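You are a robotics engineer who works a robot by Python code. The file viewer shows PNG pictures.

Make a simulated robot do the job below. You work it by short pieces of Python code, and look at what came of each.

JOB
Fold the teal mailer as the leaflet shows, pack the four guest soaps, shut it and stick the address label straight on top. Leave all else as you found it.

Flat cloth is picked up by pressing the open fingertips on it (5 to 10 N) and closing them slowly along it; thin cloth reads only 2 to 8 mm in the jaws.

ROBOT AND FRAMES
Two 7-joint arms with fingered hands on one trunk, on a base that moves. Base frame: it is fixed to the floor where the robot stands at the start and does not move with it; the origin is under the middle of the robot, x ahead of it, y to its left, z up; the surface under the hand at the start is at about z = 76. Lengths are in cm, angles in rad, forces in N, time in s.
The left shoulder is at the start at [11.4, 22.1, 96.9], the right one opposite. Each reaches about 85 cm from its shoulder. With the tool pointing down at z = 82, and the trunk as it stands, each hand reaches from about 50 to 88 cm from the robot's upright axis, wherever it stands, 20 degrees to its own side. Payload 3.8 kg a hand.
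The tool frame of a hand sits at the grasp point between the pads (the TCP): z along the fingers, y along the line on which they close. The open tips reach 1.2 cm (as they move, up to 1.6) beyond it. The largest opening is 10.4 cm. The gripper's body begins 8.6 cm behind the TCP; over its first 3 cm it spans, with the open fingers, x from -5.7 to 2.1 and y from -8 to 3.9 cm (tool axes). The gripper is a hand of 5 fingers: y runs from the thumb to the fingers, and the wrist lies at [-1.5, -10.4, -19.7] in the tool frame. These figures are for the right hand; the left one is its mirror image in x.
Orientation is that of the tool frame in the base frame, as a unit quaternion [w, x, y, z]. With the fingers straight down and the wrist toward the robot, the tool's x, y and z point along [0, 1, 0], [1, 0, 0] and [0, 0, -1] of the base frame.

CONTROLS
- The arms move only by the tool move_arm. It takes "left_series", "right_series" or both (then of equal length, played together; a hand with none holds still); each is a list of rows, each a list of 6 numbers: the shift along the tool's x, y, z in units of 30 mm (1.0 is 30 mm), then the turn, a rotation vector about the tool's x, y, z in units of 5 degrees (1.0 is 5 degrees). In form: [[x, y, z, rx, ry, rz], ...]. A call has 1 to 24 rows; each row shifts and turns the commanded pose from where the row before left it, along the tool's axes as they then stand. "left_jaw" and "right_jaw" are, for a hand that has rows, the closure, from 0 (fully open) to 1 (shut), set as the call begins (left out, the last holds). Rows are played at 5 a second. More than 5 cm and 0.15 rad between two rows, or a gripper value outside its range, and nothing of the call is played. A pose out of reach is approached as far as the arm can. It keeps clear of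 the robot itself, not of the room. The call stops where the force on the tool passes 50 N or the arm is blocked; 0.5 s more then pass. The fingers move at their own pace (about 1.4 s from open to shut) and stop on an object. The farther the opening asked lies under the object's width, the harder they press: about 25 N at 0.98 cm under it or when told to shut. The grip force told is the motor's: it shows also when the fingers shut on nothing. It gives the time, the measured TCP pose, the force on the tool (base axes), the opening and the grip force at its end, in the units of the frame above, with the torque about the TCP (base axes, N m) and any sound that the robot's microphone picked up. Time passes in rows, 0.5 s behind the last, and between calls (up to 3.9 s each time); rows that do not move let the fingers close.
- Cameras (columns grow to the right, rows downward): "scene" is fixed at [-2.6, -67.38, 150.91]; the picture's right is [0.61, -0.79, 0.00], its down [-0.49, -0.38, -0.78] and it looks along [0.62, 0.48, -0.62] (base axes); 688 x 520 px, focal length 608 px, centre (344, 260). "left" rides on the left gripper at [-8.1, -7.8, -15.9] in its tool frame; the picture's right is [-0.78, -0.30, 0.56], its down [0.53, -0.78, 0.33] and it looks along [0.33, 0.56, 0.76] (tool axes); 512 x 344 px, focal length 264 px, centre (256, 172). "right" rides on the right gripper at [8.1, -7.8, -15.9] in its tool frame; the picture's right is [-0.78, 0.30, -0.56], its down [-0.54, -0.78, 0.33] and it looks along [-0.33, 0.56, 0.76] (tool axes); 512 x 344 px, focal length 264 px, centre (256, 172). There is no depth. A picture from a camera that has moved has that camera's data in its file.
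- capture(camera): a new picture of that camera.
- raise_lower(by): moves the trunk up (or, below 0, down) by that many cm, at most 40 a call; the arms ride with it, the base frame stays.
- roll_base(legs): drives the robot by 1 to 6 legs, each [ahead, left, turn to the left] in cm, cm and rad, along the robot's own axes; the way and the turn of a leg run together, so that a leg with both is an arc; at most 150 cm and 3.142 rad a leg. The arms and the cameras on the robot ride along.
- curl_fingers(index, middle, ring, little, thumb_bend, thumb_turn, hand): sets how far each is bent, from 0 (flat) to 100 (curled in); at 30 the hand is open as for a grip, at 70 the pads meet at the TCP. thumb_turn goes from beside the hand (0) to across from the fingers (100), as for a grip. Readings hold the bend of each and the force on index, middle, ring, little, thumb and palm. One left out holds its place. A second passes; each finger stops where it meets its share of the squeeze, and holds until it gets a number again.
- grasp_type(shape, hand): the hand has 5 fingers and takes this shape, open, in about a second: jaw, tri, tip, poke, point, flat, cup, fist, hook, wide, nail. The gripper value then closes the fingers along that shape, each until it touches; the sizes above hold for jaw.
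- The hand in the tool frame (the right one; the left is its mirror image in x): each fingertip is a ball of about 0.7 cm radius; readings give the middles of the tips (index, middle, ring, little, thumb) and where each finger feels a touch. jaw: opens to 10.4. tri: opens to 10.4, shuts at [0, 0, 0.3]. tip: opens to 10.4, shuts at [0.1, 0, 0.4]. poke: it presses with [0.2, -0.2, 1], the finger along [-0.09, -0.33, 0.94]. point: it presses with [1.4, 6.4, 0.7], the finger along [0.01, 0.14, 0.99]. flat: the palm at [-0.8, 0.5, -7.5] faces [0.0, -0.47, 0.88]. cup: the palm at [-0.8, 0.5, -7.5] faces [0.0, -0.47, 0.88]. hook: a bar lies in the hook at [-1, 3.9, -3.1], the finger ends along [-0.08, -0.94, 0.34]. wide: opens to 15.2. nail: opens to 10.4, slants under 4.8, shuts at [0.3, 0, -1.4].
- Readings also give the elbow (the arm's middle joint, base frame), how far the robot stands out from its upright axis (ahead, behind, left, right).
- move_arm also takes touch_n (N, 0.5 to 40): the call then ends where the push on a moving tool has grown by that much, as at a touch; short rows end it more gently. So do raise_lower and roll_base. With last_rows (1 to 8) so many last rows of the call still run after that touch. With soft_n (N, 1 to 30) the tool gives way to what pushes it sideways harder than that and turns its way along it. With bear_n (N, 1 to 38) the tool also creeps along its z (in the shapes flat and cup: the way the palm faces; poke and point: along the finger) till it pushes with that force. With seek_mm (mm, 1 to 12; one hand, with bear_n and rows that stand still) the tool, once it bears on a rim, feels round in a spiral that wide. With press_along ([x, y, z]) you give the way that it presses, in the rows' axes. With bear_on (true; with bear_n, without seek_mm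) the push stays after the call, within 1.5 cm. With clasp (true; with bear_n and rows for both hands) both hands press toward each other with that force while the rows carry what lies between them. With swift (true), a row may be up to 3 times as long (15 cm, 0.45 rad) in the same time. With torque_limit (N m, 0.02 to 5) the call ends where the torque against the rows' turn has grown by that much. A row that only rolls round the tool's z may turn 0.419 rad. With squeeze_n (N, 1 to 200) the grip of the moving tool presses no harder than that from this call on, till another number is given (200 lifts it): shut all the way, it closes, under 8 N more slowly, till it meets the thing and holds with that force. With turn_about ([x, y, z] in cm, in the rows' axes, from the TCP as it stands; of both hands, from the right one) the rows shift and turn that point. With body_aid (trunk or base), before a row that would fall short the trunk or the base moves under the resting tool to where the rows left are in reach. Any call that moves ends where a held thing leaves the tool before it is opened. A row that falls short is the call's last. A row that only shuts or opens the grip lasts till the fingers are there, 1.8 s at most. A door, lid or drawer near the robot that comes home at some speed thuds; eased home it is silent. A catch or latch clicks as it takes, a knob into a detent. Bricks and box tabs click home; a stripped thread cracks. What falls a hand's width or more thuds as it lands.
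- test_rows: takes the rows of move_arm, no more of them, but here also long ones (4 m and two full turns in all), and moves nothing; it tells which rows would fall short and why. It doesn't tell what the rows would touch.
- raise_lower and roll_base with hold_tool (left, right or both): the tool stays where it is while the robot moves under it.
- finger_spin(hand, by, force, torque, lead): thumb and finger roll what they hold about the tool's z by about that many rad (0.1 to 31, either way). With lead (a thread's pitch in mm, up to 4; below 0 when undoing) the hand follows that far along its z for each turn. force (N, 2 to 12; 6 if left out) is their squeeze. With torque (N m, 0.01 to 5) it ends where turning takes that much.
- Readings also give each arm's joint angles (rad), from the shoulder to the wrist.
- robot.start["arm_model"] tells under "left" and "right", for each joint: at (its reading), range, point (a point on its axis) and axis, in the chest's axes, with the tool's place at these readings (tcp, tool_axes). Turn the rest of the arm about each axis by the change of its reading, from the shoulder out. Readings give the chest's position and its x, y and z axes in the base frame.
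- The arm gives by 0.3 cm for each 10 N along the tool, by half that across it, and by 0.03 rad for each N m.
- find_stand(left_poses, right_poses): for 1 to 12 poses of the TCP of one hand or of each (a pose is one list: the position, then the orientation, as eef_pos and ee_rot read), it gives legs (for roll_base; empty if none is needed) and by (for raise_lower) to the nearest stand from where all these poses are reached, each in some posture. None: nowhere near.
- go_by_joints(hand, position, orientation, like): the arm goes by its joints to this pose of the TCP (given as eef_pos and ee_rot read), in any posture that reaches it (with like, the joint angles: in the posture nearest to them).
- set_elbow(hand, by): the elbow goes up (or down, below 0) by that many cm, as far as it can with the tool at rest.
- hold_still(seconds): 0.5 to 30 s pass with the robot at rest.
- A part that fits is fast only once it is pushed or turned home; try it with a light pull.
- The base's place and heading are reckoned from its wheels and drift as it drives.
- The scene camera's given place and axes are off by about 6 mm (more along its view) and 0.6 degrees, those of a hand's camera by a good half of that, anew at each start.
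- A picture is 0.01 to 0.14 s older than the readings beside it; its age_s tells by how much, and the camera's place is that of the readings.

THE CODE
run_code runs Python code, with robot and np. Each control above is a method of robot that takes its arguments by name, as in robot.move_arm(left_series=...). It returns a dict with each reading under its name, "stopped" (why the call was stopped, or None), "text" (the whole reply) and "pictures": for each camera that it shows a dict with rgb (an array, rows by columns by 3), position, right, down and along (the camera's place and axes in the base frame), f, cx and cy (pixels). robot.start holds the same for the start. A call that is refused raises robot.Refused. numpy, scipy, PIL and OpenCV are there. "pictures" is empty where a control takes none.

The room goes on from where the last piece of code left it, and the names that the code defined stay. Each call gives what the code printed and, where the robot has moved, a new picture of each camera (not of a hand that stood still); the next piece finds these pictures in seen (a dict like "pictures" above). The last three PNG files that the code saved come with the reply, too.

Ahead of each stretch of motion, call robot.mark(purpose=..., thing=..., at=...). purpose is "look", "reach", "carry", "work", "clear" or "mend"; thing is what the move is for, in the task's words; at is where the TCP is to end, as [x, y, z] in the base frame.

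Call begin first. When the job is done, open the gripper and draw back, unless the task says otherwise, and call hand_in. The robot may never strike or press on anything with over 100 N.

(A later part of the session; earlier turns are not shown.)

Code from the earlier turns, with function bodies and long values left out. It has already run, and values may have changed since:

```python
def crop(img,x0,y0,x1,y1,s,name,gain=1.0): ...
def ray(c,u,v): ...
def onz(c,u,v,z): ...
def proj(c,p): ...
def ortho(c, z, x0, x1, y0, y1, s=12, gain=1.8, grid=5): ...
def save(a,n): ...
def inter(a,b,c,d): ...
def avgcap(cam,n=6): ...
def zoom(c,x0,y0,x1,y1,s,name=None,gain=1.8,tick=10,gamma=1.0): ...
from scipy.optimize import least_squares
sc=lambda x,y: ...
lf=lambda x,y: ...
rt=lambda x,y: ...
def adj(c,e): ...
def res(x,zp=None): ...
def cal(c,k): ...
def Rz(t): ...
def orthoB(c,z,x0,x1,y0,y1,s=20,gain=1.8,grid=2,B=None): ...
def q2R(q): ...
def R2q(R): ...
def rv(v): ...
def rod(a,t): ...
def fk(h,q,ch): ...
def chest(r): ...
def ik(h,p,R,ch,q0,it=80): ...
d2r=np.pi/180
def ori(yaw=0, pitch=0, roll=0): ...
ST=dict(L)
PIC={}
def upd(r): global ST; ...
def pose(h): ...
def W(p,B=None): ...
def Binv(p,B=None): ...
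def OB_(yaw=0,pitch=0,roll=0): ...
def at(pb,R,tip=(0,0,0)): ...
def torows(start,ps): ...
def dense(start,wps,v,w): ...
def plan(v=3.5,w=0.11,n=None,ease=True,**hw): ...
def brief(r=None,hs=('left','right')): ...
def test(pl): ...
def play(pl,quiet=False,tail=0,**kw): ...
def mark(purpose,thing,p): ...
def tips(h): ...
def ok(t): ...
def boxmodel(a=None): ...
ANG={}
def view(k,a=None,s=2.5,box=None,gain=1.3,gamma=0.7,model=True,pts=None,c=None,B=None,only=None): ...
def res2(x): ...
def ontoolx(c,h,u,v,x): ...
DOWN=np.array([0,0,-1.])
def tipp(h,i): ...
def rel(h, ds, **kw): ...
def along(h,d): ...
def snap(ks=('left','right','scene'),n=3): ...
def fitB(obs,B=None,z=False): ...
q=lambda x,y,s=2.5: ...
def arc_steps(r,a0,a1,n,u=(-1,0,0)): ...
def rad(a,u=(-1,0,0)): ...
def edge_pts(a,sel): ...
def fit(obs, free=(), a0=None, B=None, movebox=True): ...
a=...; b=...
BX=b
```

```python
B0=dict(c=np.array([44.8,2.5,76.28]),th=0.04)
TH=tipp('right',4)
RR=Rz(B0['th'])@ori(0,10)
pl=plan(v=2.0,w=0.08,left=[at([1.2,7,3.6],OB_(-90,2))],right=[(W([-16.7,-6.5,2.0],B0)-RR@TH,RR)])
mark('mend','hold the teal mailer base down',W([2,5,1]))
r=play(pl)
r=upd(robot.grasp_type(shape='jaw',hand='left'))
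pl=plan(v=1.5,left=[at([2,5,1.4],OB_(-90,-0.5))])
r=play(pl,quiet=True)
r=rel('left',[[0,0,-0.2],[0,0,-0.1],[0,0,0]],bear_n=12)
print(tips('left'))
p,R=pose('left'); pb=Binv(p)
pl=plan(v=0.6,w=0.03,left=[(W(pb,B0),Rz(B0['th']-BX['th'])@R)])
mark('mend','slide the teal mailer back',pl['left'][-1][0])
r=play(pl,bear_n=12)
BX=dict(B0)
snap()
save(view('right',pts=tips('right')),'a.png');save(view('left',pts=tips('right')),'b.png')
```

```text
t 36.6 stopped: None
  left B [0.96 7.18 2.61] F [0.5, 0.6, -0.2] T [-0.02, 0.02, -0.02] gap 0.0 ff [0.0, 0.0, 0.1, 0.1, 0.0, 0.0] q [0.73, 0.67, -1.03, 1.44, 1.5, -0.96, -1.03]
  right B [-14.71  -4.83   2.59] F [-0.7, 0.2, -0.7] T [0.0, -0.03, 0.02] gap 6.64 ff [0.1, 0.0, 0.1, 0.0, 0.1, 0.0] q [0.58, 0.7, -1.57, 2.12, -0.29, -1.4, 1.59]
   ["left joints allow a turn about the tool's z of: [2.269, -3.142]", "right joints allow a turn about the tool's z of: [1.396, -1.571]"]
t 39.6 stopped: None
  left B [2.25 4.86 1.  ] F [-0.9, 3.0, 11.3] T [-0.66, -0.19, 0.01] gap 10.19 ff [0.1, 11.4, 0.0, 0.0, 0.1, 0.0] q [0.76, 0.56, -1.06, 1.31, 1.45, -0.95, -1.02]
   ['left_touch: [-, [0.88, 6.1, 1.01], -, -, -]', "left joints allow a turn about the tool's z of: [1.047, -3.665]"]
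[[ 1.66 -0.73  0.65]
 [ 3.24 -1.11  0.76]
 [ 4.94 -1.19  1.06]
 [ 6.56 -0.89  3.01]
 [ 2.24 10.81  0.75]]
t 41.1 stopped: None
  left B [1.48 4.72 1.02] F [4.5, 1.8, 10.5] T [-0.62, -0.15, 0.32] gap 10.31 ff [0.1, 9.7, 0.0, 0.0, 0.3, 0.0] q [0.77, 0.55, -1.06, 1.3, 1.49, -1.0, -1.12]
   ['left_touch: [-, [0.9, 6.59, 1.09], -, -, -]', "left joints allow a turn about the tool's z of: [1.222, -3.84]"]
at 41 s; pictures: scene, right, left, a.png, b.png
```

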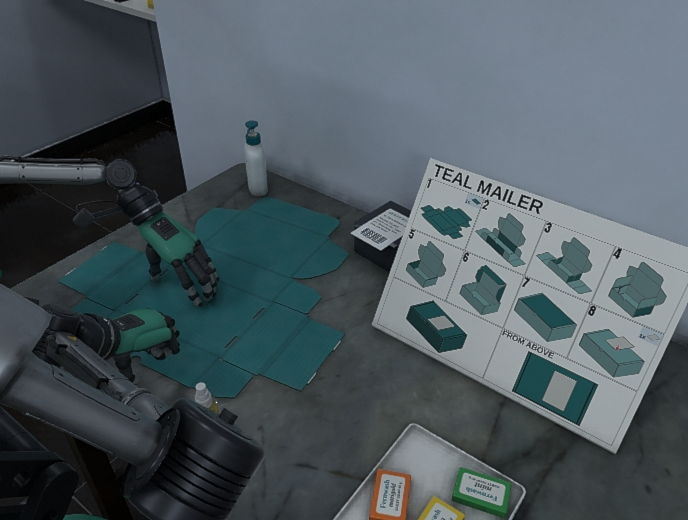

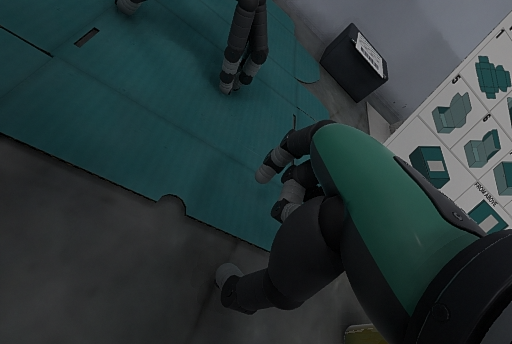

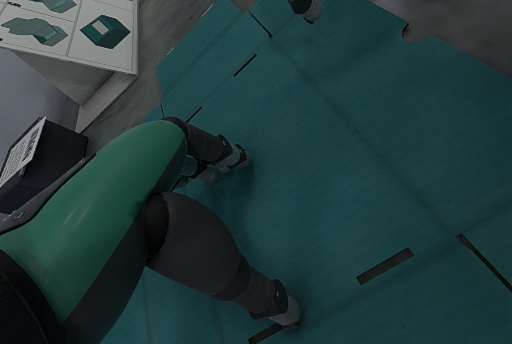

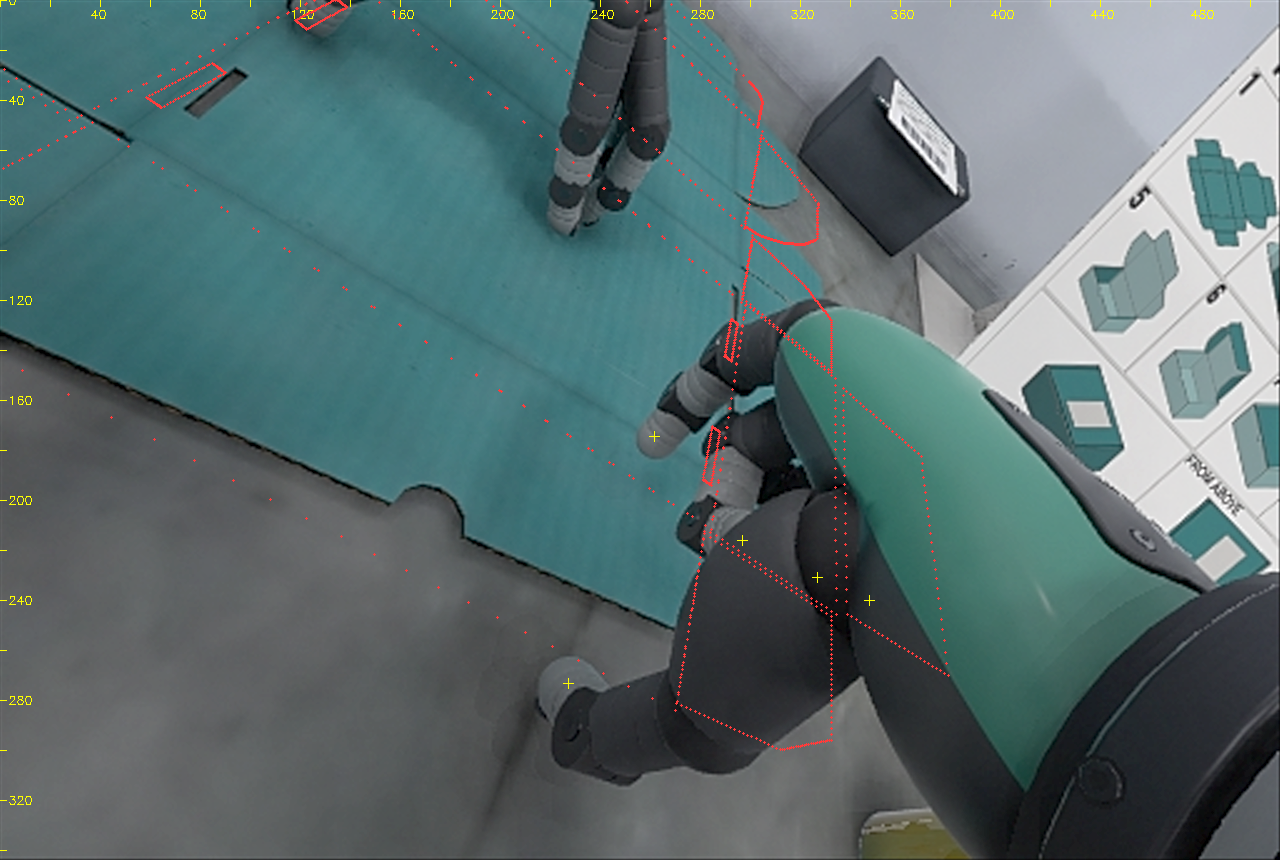

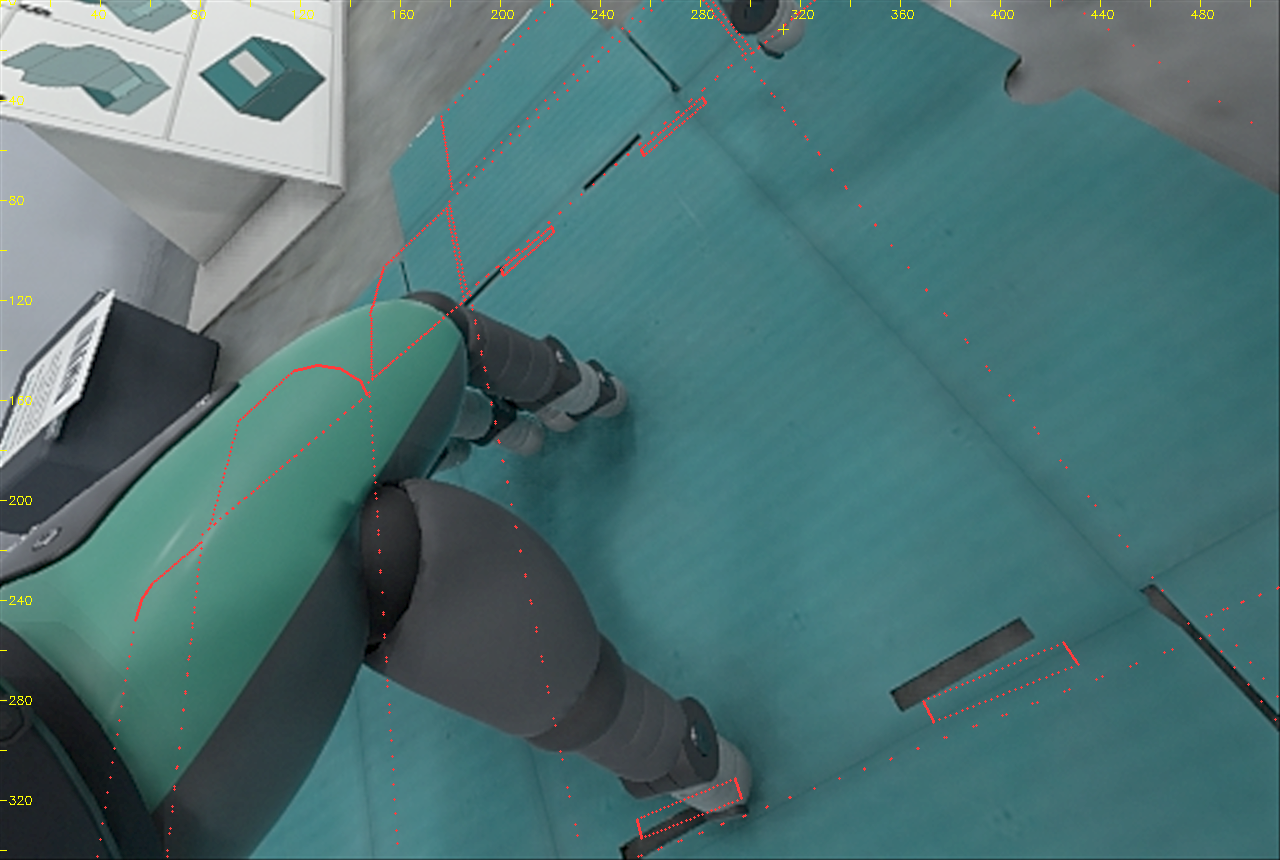

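```python
BX,a=fit([('right','slotL-1','c',q(216,92)),('right','base',(0,3),q(131,140)),('right','F',(1,2),q(5,333)),('right','F',(1,2),q(390,502)),('right','F',(1,2),q(660,624)),
 ('left','slotL-1','c',q(962,664)),('left','slotR-1','c',q(612,162)),('left','base',(0,3),q(1146,588)),('left','base',(0,3),q(679,92)),('left','F',(1,2),q(1275,190)),('left','F',(1,2),q(1085,89))],B=b)
print(tips('left'))
save(ortho(PIC['scene'],76.1,10,95,-70,45,s=12),'a.png')
save(view('scene',box=(180,100,420,300),s=6),'b.png')
```

```text
box [46.3   2.41 76.28] 0.142 {} res [-0.6  0.6 -0.8  0.5  1.   0.1  0.5 -1.   2.4  0.5 -2.2 -0.5 -1.4 -0.6]
[[ 0.35 -0.74  0.7 ]
 [ 2.15 -1.46  0.7 ]
 [ 3.58 -1.47  1.11]
 [ 5.23 -1.3   3.06]
 [ 1.9  10.71  0.73]]
at 41 s; pictures: a.png, b.png
```

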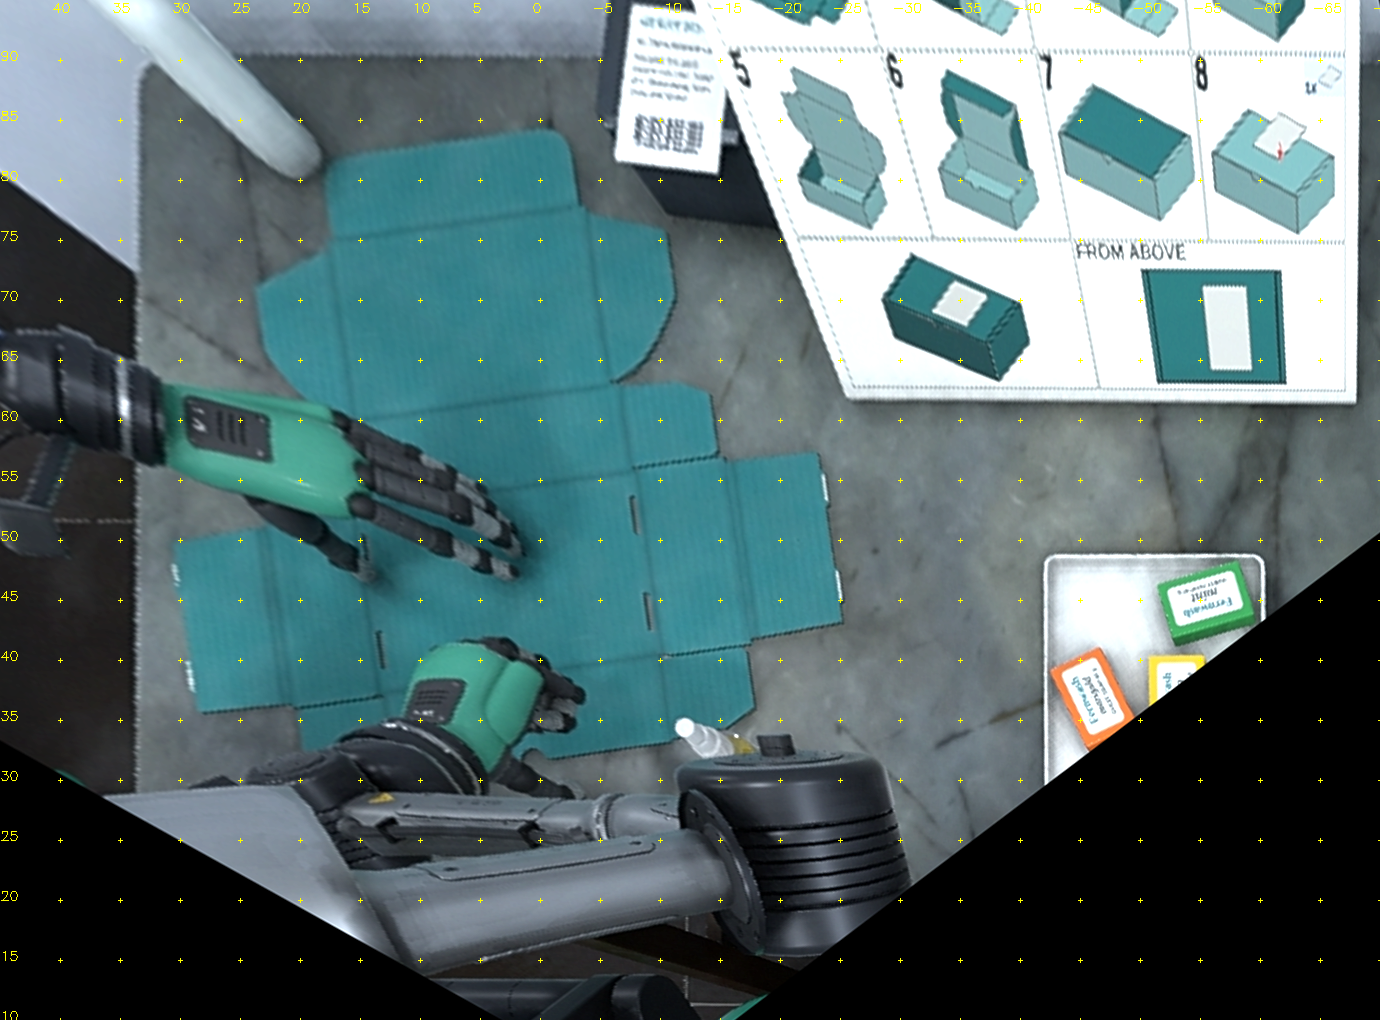

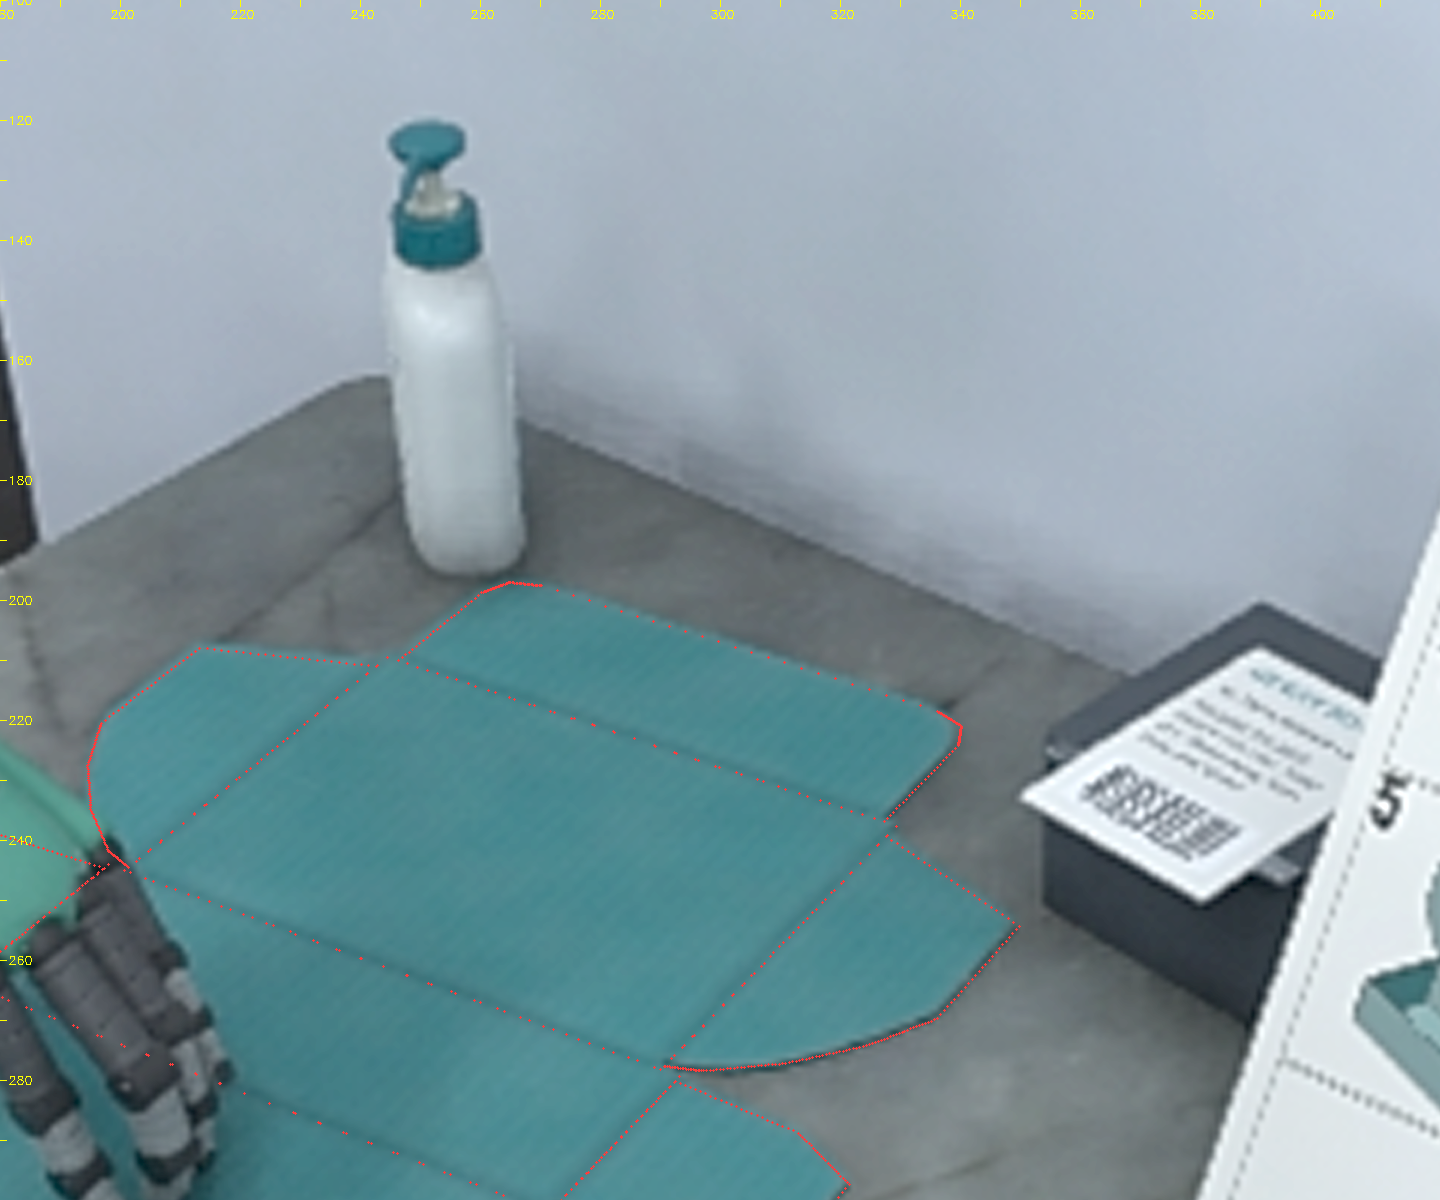

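```python
mark('mend','slide the teal mailer back',W([1.5,4.7,-0.5]))
r=upd(robot.grasp_type(shape='wide',hand='left'))
print(ST['left_fingertips']); tp=tips('left'); print(tp)
ft=np.array(ST['left_fingertips'])
zf=ft[:3,2].max(); yf=ft[:3,1].mean()
pit=np.degrees(np.arctan2(zf-0.1-ft[4,2],yf-ft[4,1])); print('pitch',pit)
R=OB_(-90,pit); low=min((R@f)[2] for f in ft)
pl=plan(v=0.8,left=[at([1.5,4.5,0.95-low],R)])
r=play(pl,quiet=True)
r=rel('left',[[0,0,-0.2],[0,0,-0.1],[0,0,0],[0,0,0]],bear_n=10)
print(tips('left'))
```

```text
[[-0.58, 8.18, -1.29], [1.04, 8.26, -1.36], [2.81, 8.13, -1.5], [4.46, 7.47, -3.45], [0.16, -8.19, -1.32]]
[[-0.39 -3.14  1.67]
 [ 1.21 -3.38  1.73]
 [ 2.99 -3.42  1.86]
 [ 4.71 -2.95  3.8 ]
 [ 1.97 13.08  1.8 ]]
pitch -0.24485226804434354
t 44.4 stopped: None
  left B [ 1.58  4.35 -0.93] F [-0.7, 2.7, 10.0] T [-0.48, -0.13, 0.03] gap 15.19 ff [0.0, 7.8, 0.0, 0.0, 2.3, 0.0] q [0.74, 0.53, -1.06, 1.27, 1.44, -0.93, -1.06]
   ['left_mean force: [-0.5, 2.67, 9.74]', 'left_touch: [-, [0.83, 8.83, -0.65], -, -, [-0.01, -8.45, -1.01]]', 'right_mean force: [0.02, 0.19, -0.1]', "left joints allow a turn about the tool's z of: [1.047, -3.142]"]
[[ 0.94 -3.81  0.65]
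 [ 2.66 -4.03  0.56]
 [ 4.31 -3.93  0.89]
 [ 6.12 -3.38  3.06]
 [ 1.58 12.72  0.58]]
at 44 s; pictures: scene, left
```

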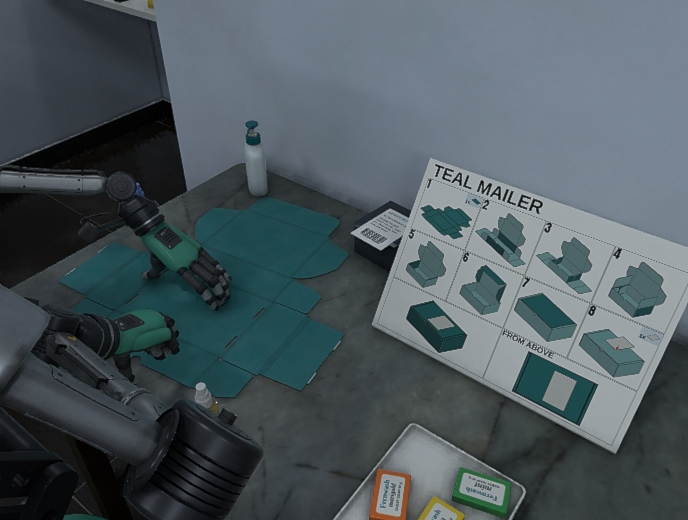

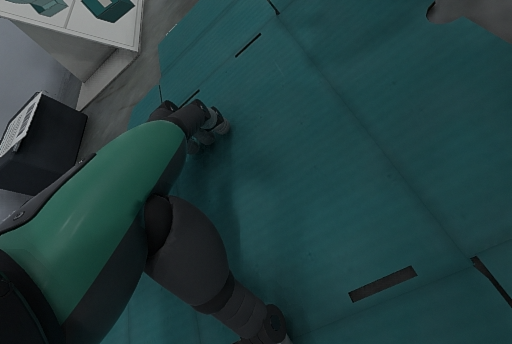

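```python
r=rel('left',[[0,0,1.0],[0,0,0.9]])
r=upd(robot.curl_fingers(hand='left',index=18,middle=18,ring=19,little=30,thumb_bend=18))
ft=np.array(ST['left_fingertips']); print(ft,ST['left_bend']); print(tips('left'))
snap(('right','scene'))
save(np.hstack([view('right',box=(100,0,300,150),s=4,model=False),view('scene',box=(100,190,300,340),s=4,model=False)]),'a.png')
```

```text
t 45.3 stopped: None
  left B [1.57 4.65 0.54] F [-0.3, -1.2, 0.4] T [0.0, 0.01, -0.02] gap 15.13 ff [0.0, 0.0, 0.1, 0.1, 0.0, 0.0] q [0.76, 0.55, -1.07, 1.32, 1.41, -0.96, -1.0]
   ["left joints allow a turn about the tool's z of: [1.222, -3.665]"]
[[-0.81  7.11 -0.43]
 [ 1.07  7.37  0.24]
 [ 2.92  7.47 -0.62]
 [ 4.4   6.07 -2.22]
 [ 1.82 -6.58 -0.37]] [20.0, 21.0, 19.0, 25.0, 23.0, 100.0]
[[ 0.67 -2.56  1.21]
 [ 2.55 -2.83  0.55]
 [ 4.39 -2.94  1.41]
 [ 5.88 -1.55  3.02]
 [ 3.37 11.12  1.16]]
at 47 s; pictures: scene, left, a.png
```

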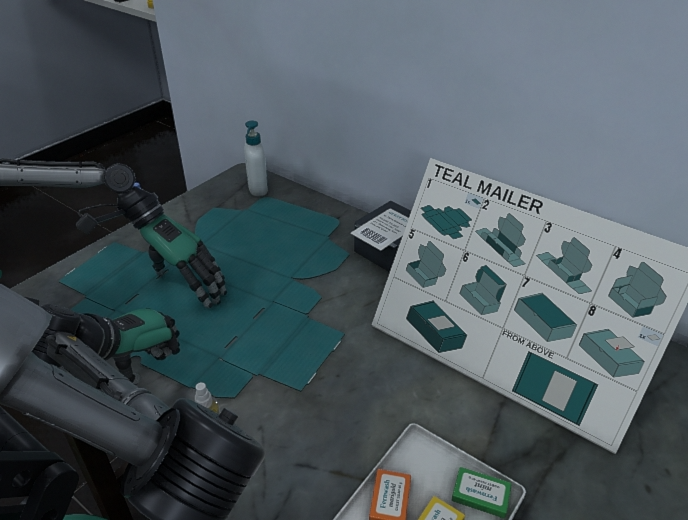

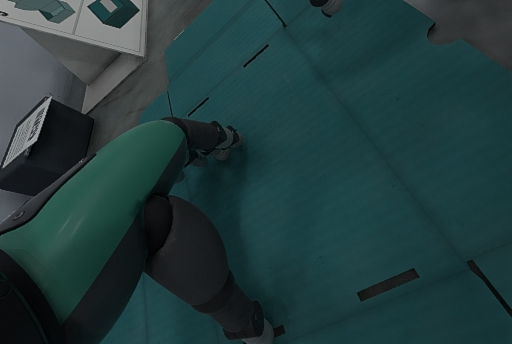

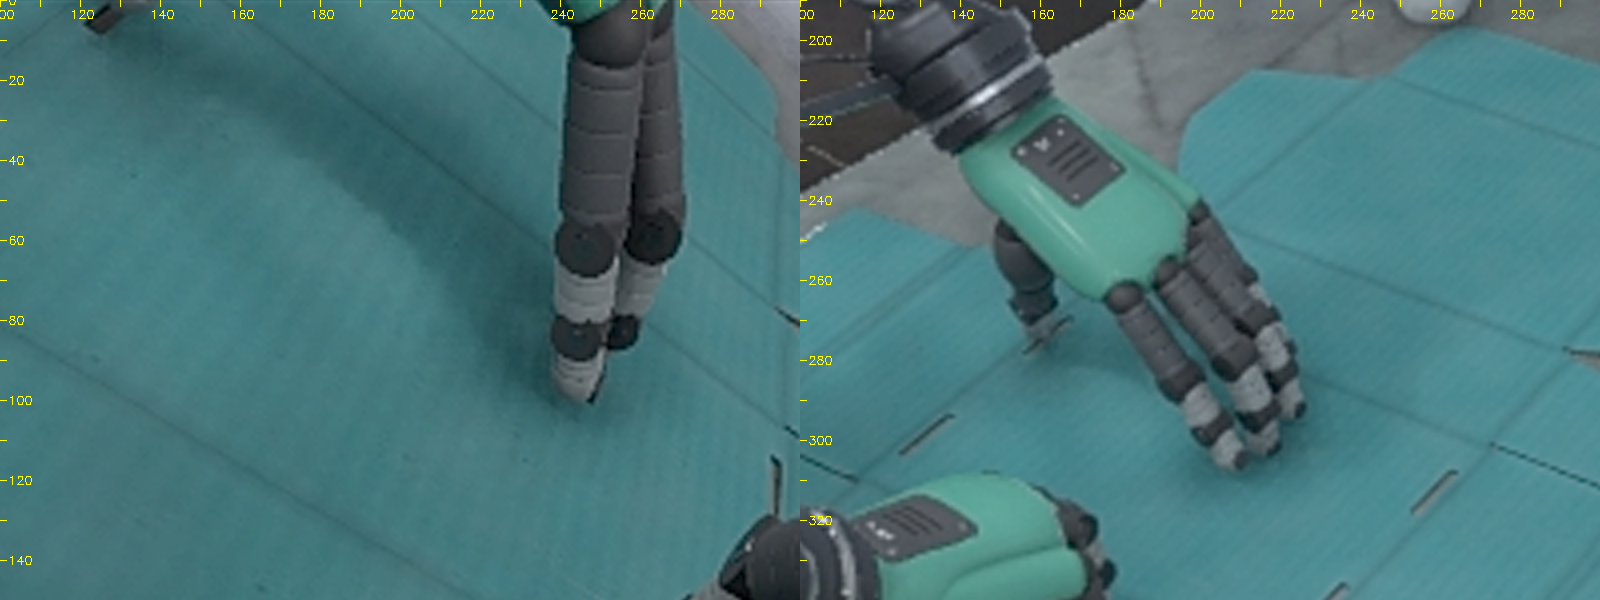

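```python
R=OB_(-90,-3.0); low=min((R@f)[2] for f in ft)
pl=plan(v=0.8,w=0.03,left=[at([1.5,3.8,0.65-low],R)])
r=play(pl,quiet=True)
r=rel('left',[[0,0,-0.15],[0,0,0],[0,0,0],[0,0,0]],bear_n=10)
print(tips('left'),ST['left_fingertips'])
p,R=pose('left'); pb=Binv(p)
B1=dict(c=np.array([44.5,2.5,76.28]),th=0.02)
pl=plan(v=0.5,w=0.025,left=[(W(pb,B1),Rz(B1['th']-BX['th'])@R)])
r=play(pl,bear_n=10)
print(tips('left'),ST['left_fingertips'])
snap()
save(view('right',B=B0,pts=tips('right')),'a.png');save(view('left',B=B0,pts=tips('right')),'b.png')
```

```text
t 48.9 stopped: None
  left B [1.55 3.65 0.82] F [-0.8, 3.4, 10.9] T [-0.93, -0.21, -0.05] gap 12.93 ff [0.1, 11.3, 0.0, 0.1, 0.0, 0.0] q [0.78, 0.52, -1.08, 1.32, 1.38, -0.97, -0.95]
   ['left_mean force: [-1.04, 2.71, 9.79]', 'left_touch: [-, [0.97, 8.41, 0.54], -, -, -]', 'right_mean force: [0.24, 0.03, 0.03]', "left joints allow a turn about the tool's z of: [1.047, -3.142]"]
[[ 0.79 -3.9   1.19]
 [ 2.71 -4.28  0.51]
 [ 4.48 -3.83  1.22]
 [ 5.9  -2.11  2.59]
 [ 3.37 10.22  1.39]] [[-0.77, 7.54, -0.6], [1.15, 7.94, 0.07], [2.92, 7.47, -0.62], [4.34, 5.71, -1.94], [1.82, -6.58, -0.37]]
t 50.6 stopped: None
  left B [0.32 3.61 0.8 ] F [-2.0, -0.5, 10.9] T [-0.87, -0.2, -0.06] gap 12.93 ff [0.1, 10.2, 0.0, 0.0, 0.1, 0.1] q [0.78, 0.52, -1.09, 1.32, 1.42, -1.02, -1.06]
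   ['left_touch: [-, [1.04, 8.62, 0.38], -, -, -]', "left joints allow a turn about the tool's z of: [1.222, -3.142]"]
[[-1.28 -3.82  1.17]
 [ 0.52 -4.62  0.85]
 [ 2.39 -4.16  1.2 ]
 [ 3.99 -2.61  2.58]
 [ 2.86  9.93  1.37]] [[-0.77, 7.54, -0.6], [1.11, 8.15, -0.29], [2.92, 7.47, -0.62], [4.34, 5.71, -1.94], [1.82, -6.58, -0.37]]
at 51 s; pictures: scene, left, a.png, b.png
```

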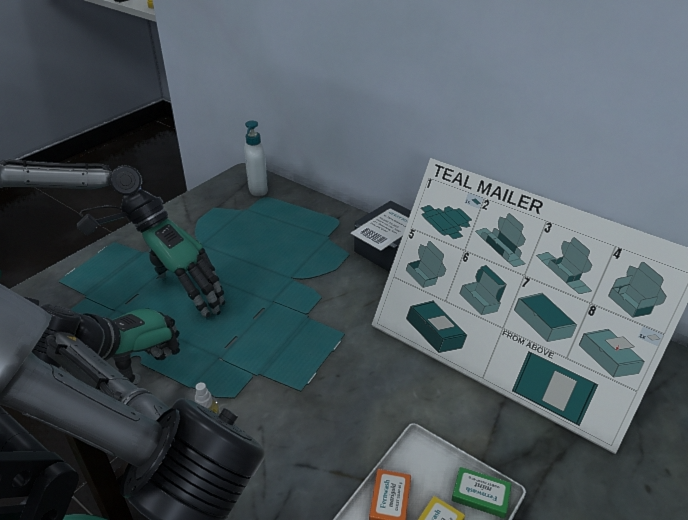

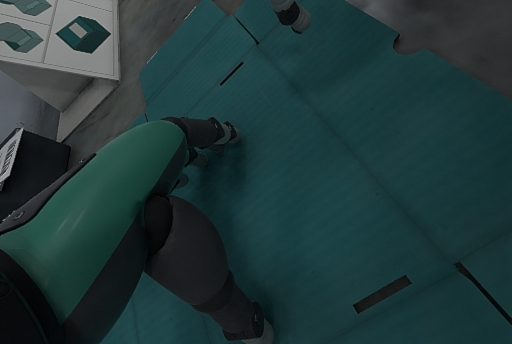

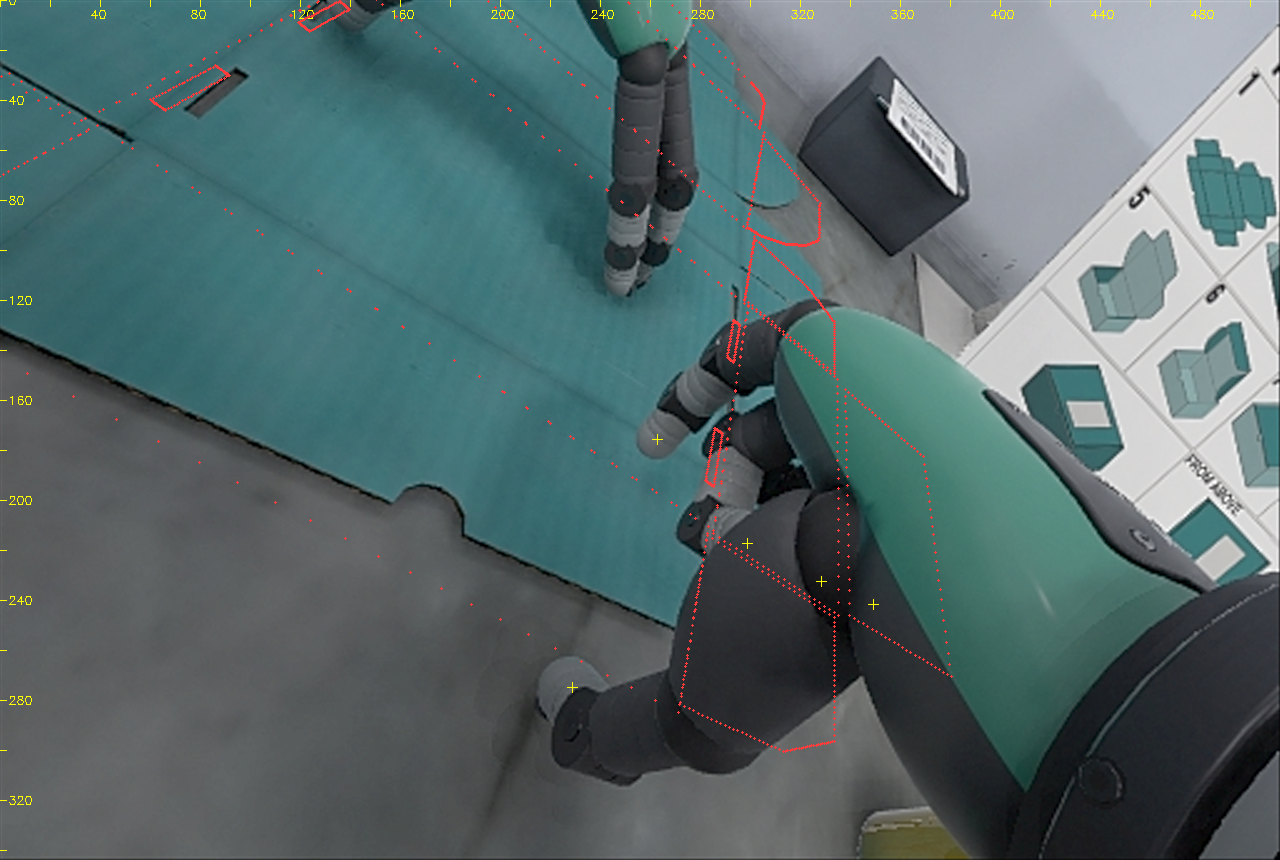

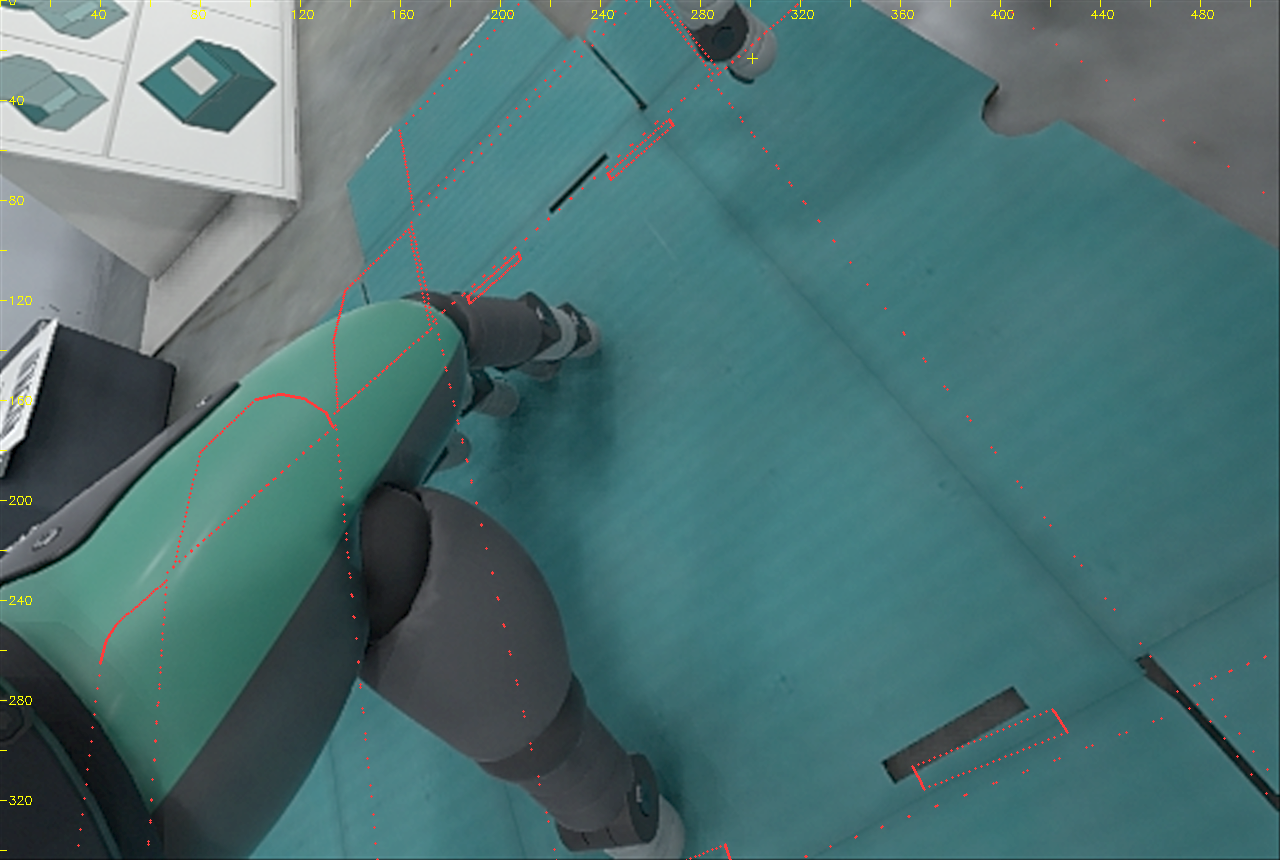

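```python
TH=tipp('right',4)
RLh=OB_(-90,1.2)
p,R=pose('left')
pl=plan(v=1.0,w=0.03,left=[(p+[0.5,0,1.3],RLh),at([3,2.5,1.8],RLh),at([3,2.5,1.3],RLh)],right=[at([-16.4,-3,1.2],OB_(0,10),TH)])
mark('mend','get under the front wall of the mailer',pl['right'][-1][0])
r=play(pl,left_jaw=0.32)
print(ST['left_fingertips'],tips('left'),tips('right')[4])
r=rel('left',[[0,0,-0.3],[0,0,-0.3],[0,0,-0.2],[0,0,0],[0,0,0]],bear_n=22,bear_on=True)
print(tips('left'))
```

```text
t 53.7 stopped: None
  left B [2.95 2.87 1.03] F [-2.5, 2.6, 10.5] T [-0.57, -0.14, -0.1] gap 9.69 ff [0.1, 10.7, 0.0, 0.0, 0.0, 0.0] q [0.79, 0.47, -1.05, 1.23, 1.43, -0.98, -1.04]
  right B [-12.27  -2.78   1.61] F [-0.5, 0.7, 0.8] T [0.02, -0.01, 0.03] gap 6.64 ff [0.0, 0.1, 0.0, 0.1, 0.1, 0.0] q [0.62, 0.64, -1.56, 2.03, -0.25, -1.29, 1.52]
   ['left_touch: [-, [0.84, 6.1, 1.08], -, -, -]', "left joints allow a turn about the tool's z of: [0.873, -3.316]", "right joints allow a turn about the tool's z of: [1.571, -1.571]"]
[[-0.63, 5.67, 0.29], [1.13, 5.92, 0.39], [2.82, 5.85, -0.01], [4.34, 5.71, -1.94], [-0.03, -5.94, 0.12]] [[ 2.25 -2.8   0.79]
 [ 4.01 -3.07  0.69]
 [ 5.7  -3.01  1.09]
 [ 7.22 -2.88  3.01]
 [ 2.98  8.81  0.86]] [-16.31  -2.8    1.07]
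t 55.3 stopped: None
  left B [2.94 2.6  0.91] F [-3.3, 6.2, 22.7] T [-1.01, -0.29, -0.12] gap 9.55 ff [0.0, 20.1, 0.0, 0.0, 2.1, 0.0] q [0.78, 0.47, -1.04, 1.22, 1.44, -0.97, -1.06]
   ['left_mean force: [-4.01, 6.12, 22.86]', 'left_still pressing with: 22', 'left_touch: [-, [0.8, 6.1, 1.12], -, -, [0.0, -6.01, 0.78]]', 'right_mean force: [0.18, -0.27, 0.09]', "left joints allow a turn about the tool's z of: [0.873, -3.142]"]
[[ 2.25 -3.07  0.77]
 [ 3.98 -3.3   0.7 ]
 [ 5.7  -3.28  1.09]
 [ 7.21 -3.1   3.03]
 [ 2.9   8.59  0.64]]
at 55 s; pictures: scene, right, left
```

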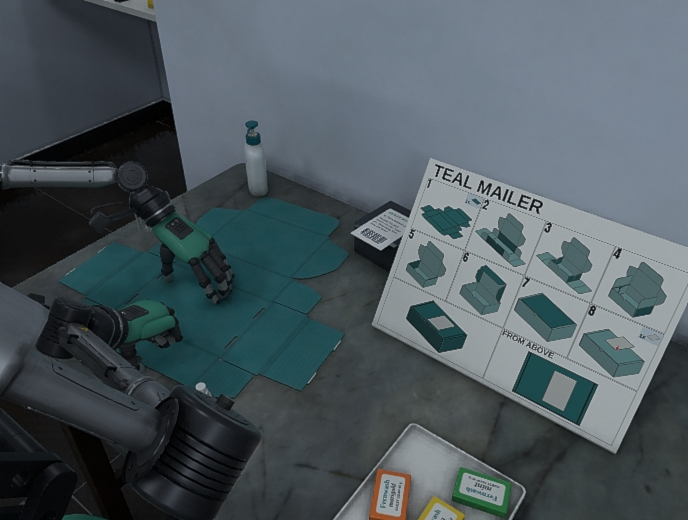

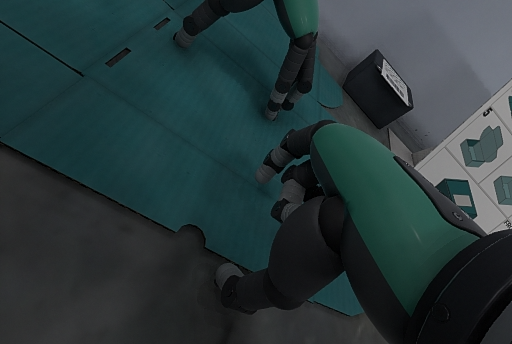

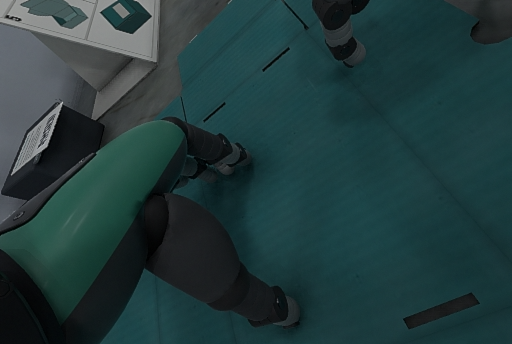

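```python
def meas(h): return np.array(ST[h+'_eef_pos'],float),q2R(ST[h+'_ee_rot'])
def pose(h):
    p,R=meas(h); F=np.array(ST[h+'_ft_force'],float); T_=np.array(ST[h+'_torque'],float)
    if np.linalg.norm(F)>2.5:
        p=p-R@((R.T@F)*np.array([.015,.015,.03])); R=rv(-0.03*T_)@R
    return p,R
def tips(h):
    p,R=meas(h); return Binv(np.array(ST[h+'_fingertips'])@R.T+p)
mark('work','get under the front wall of the mailer',W([-10.8,-2.8,1.2]))
r=rel('right',[[0.1,0,-0.3],[0.1,0,-0.2],[0.1,0,0],[0.3,0,0],[0.3,0,0],[0.25,0,0],[0.15,0,0],[0.15,0,0],[0.15,0,0],[0.1,0,0],[0,0,0]],bear_n=4,press_along=along('right',DOWN))
print(tips('right')[[0,4]],ST['right_fingertips'][4],ST['left_ft_force'])
r=rel('right',[[0.04,0,0.15]]*6+[[0,0,0]]*2,bear_n=8,press_along=along('right',[1,0,0]))
print(tips('right')[[0,4]],ST['right_fingertips'][4],ST['left_ft_force'])
```

```text
t 58.3 stopped: None
  right B [-10.89  -2.95   1.03] F [-6.3, 0.5, 4.4] T [-0.06, 0.26, -0.07] gap 6.63 ff [0.0, 0.0, 0.0, 0.0, 9.0, 0.0] q [0.64, 0.62, -1.54, 1.98, -0.21, -1.25, 1.5]
   ['left_still pressing with: 22', 'left_touch: [[-0.61, 5.67, 0.99], [0.83, 6.01, 1.03], -, -, [0.09, -5.91, 0.78]]', 'right_touch: [-, -, -, -, [-0.54, -4.14, 0.58]]', "right joints allow a turn about the tool's z of: [1.745, -1.571]"]
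[[ -6.95  -2.96   1.83]
 [-14.95  -3.35   0.59]] [-0.44, -4.0, -0.06] [-1.4, 2.5, 20.7]
t 60.1 stopped: None
  right B [-10.65  -2.93   1.82] F [-8.1, -1.2, -0.1] T [0.02, 0.13, -0.06] gap 6.68 ff [0.0, 0.0, 0.0, 0.0, 10.6, 0.0] q [0.64, 0.63, -1.53, 2.0, -0.2, -1.26, 1.49]
   ['left_mean force: [-0.47, 2.11, 21.27]', 'left_still pressing with: 22', 'left_touch: [[-0.58, 5.6, 0.97], [0.77, 6.01, 0.99], -, -, [-0.04, -5.92, 0.84]]', 'right_mean force: [-7.83, -1.2, -0.61]', 'right_touch: [-, -, -, -, [-0.68, -4.23, 0.77]]', "right joints allow a turn about the tool's z of: [1.745, -1.571]"]
[[ -6.74  -2.98   2.49]
 [-14.73  -3.14   1.2 ]] [-0.24, -4.0, -0.01] [-0.7, 2.8, 21.1]
at 60 s; pictures: scene, right, left
```

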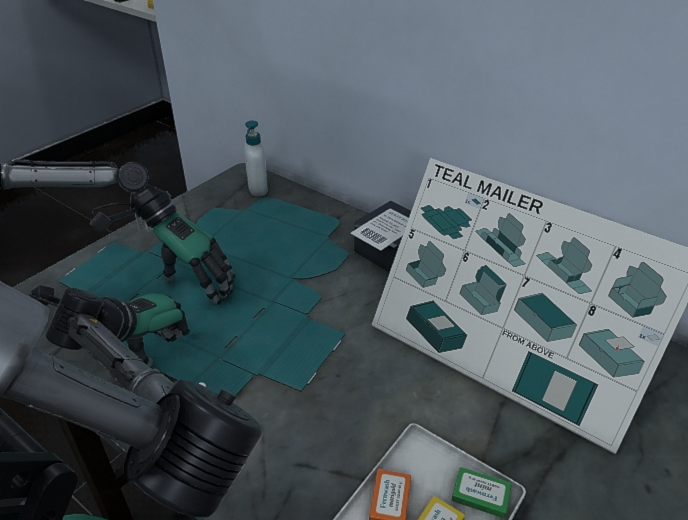

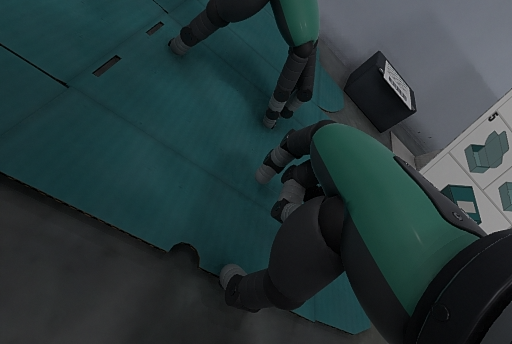

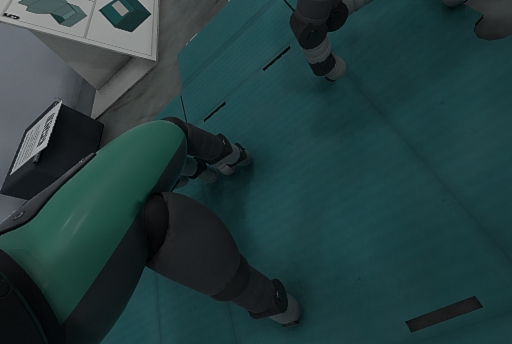

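```python
def FB(h,key='_ft_force'): return np.array(ST[h+key],float)@Rz(BX['th'])
mark('work','fold up the front wall of the mailer',W([-5,-3,8]))
for a0,a1,n in[(5,20,5),(20,42,5),(42,70,5)]:
    r=rel('right',arc_steps(7.1,a0,a1,n)+[[0,0,0]]*0,bear_n=8,press_along=along('right',rad((a0+a1)/2+3)))
    F=FB('right'); th=a1*d2r
    print(a1,'thumb',tips('right')[4],'N',F@np.array([-np.cos(th),0,np.sin(th)]),'T',F@np.array([-np.sin(th),0,-np.cos(th)]))
    if ST['right_finger forces'][4]<0.6: break
snap(('right','left'))
save(view('right',{'F':a1},pts=tips('right')),'a.png');save(view('left',{'F':a1},pts=tips('right')),'b.png')
```

```text
t 61.6 stopped: None
  right B [-9.88 -2.95  3.8 ] F [1.0, 0.2, -0.9] T [0.0, -0.03, -0.02] gap 6.64 ff [0.0, 0.0, 0.0, 0.0, 0.1, 0.1] q [0.66, 0.63, -1.5, 2.03, -0.17, -1.29, 1.45]
   ['left_still pressing with: 22', 'left_touch: [[-0.55, 5.64, 0.96], [0.83, 5.97, 0.99], -, -, [-0.04, -5.83, 0.79]]', "right joints allow a turn about the tool's z of: [1.571, -1.396]"]
20 thumb [-13.87  -3.18   3.2 ] N -1.2646313261503463 T 0.4974718351890011
at 62 s; pictures: scene, right, a.png, b.png
```

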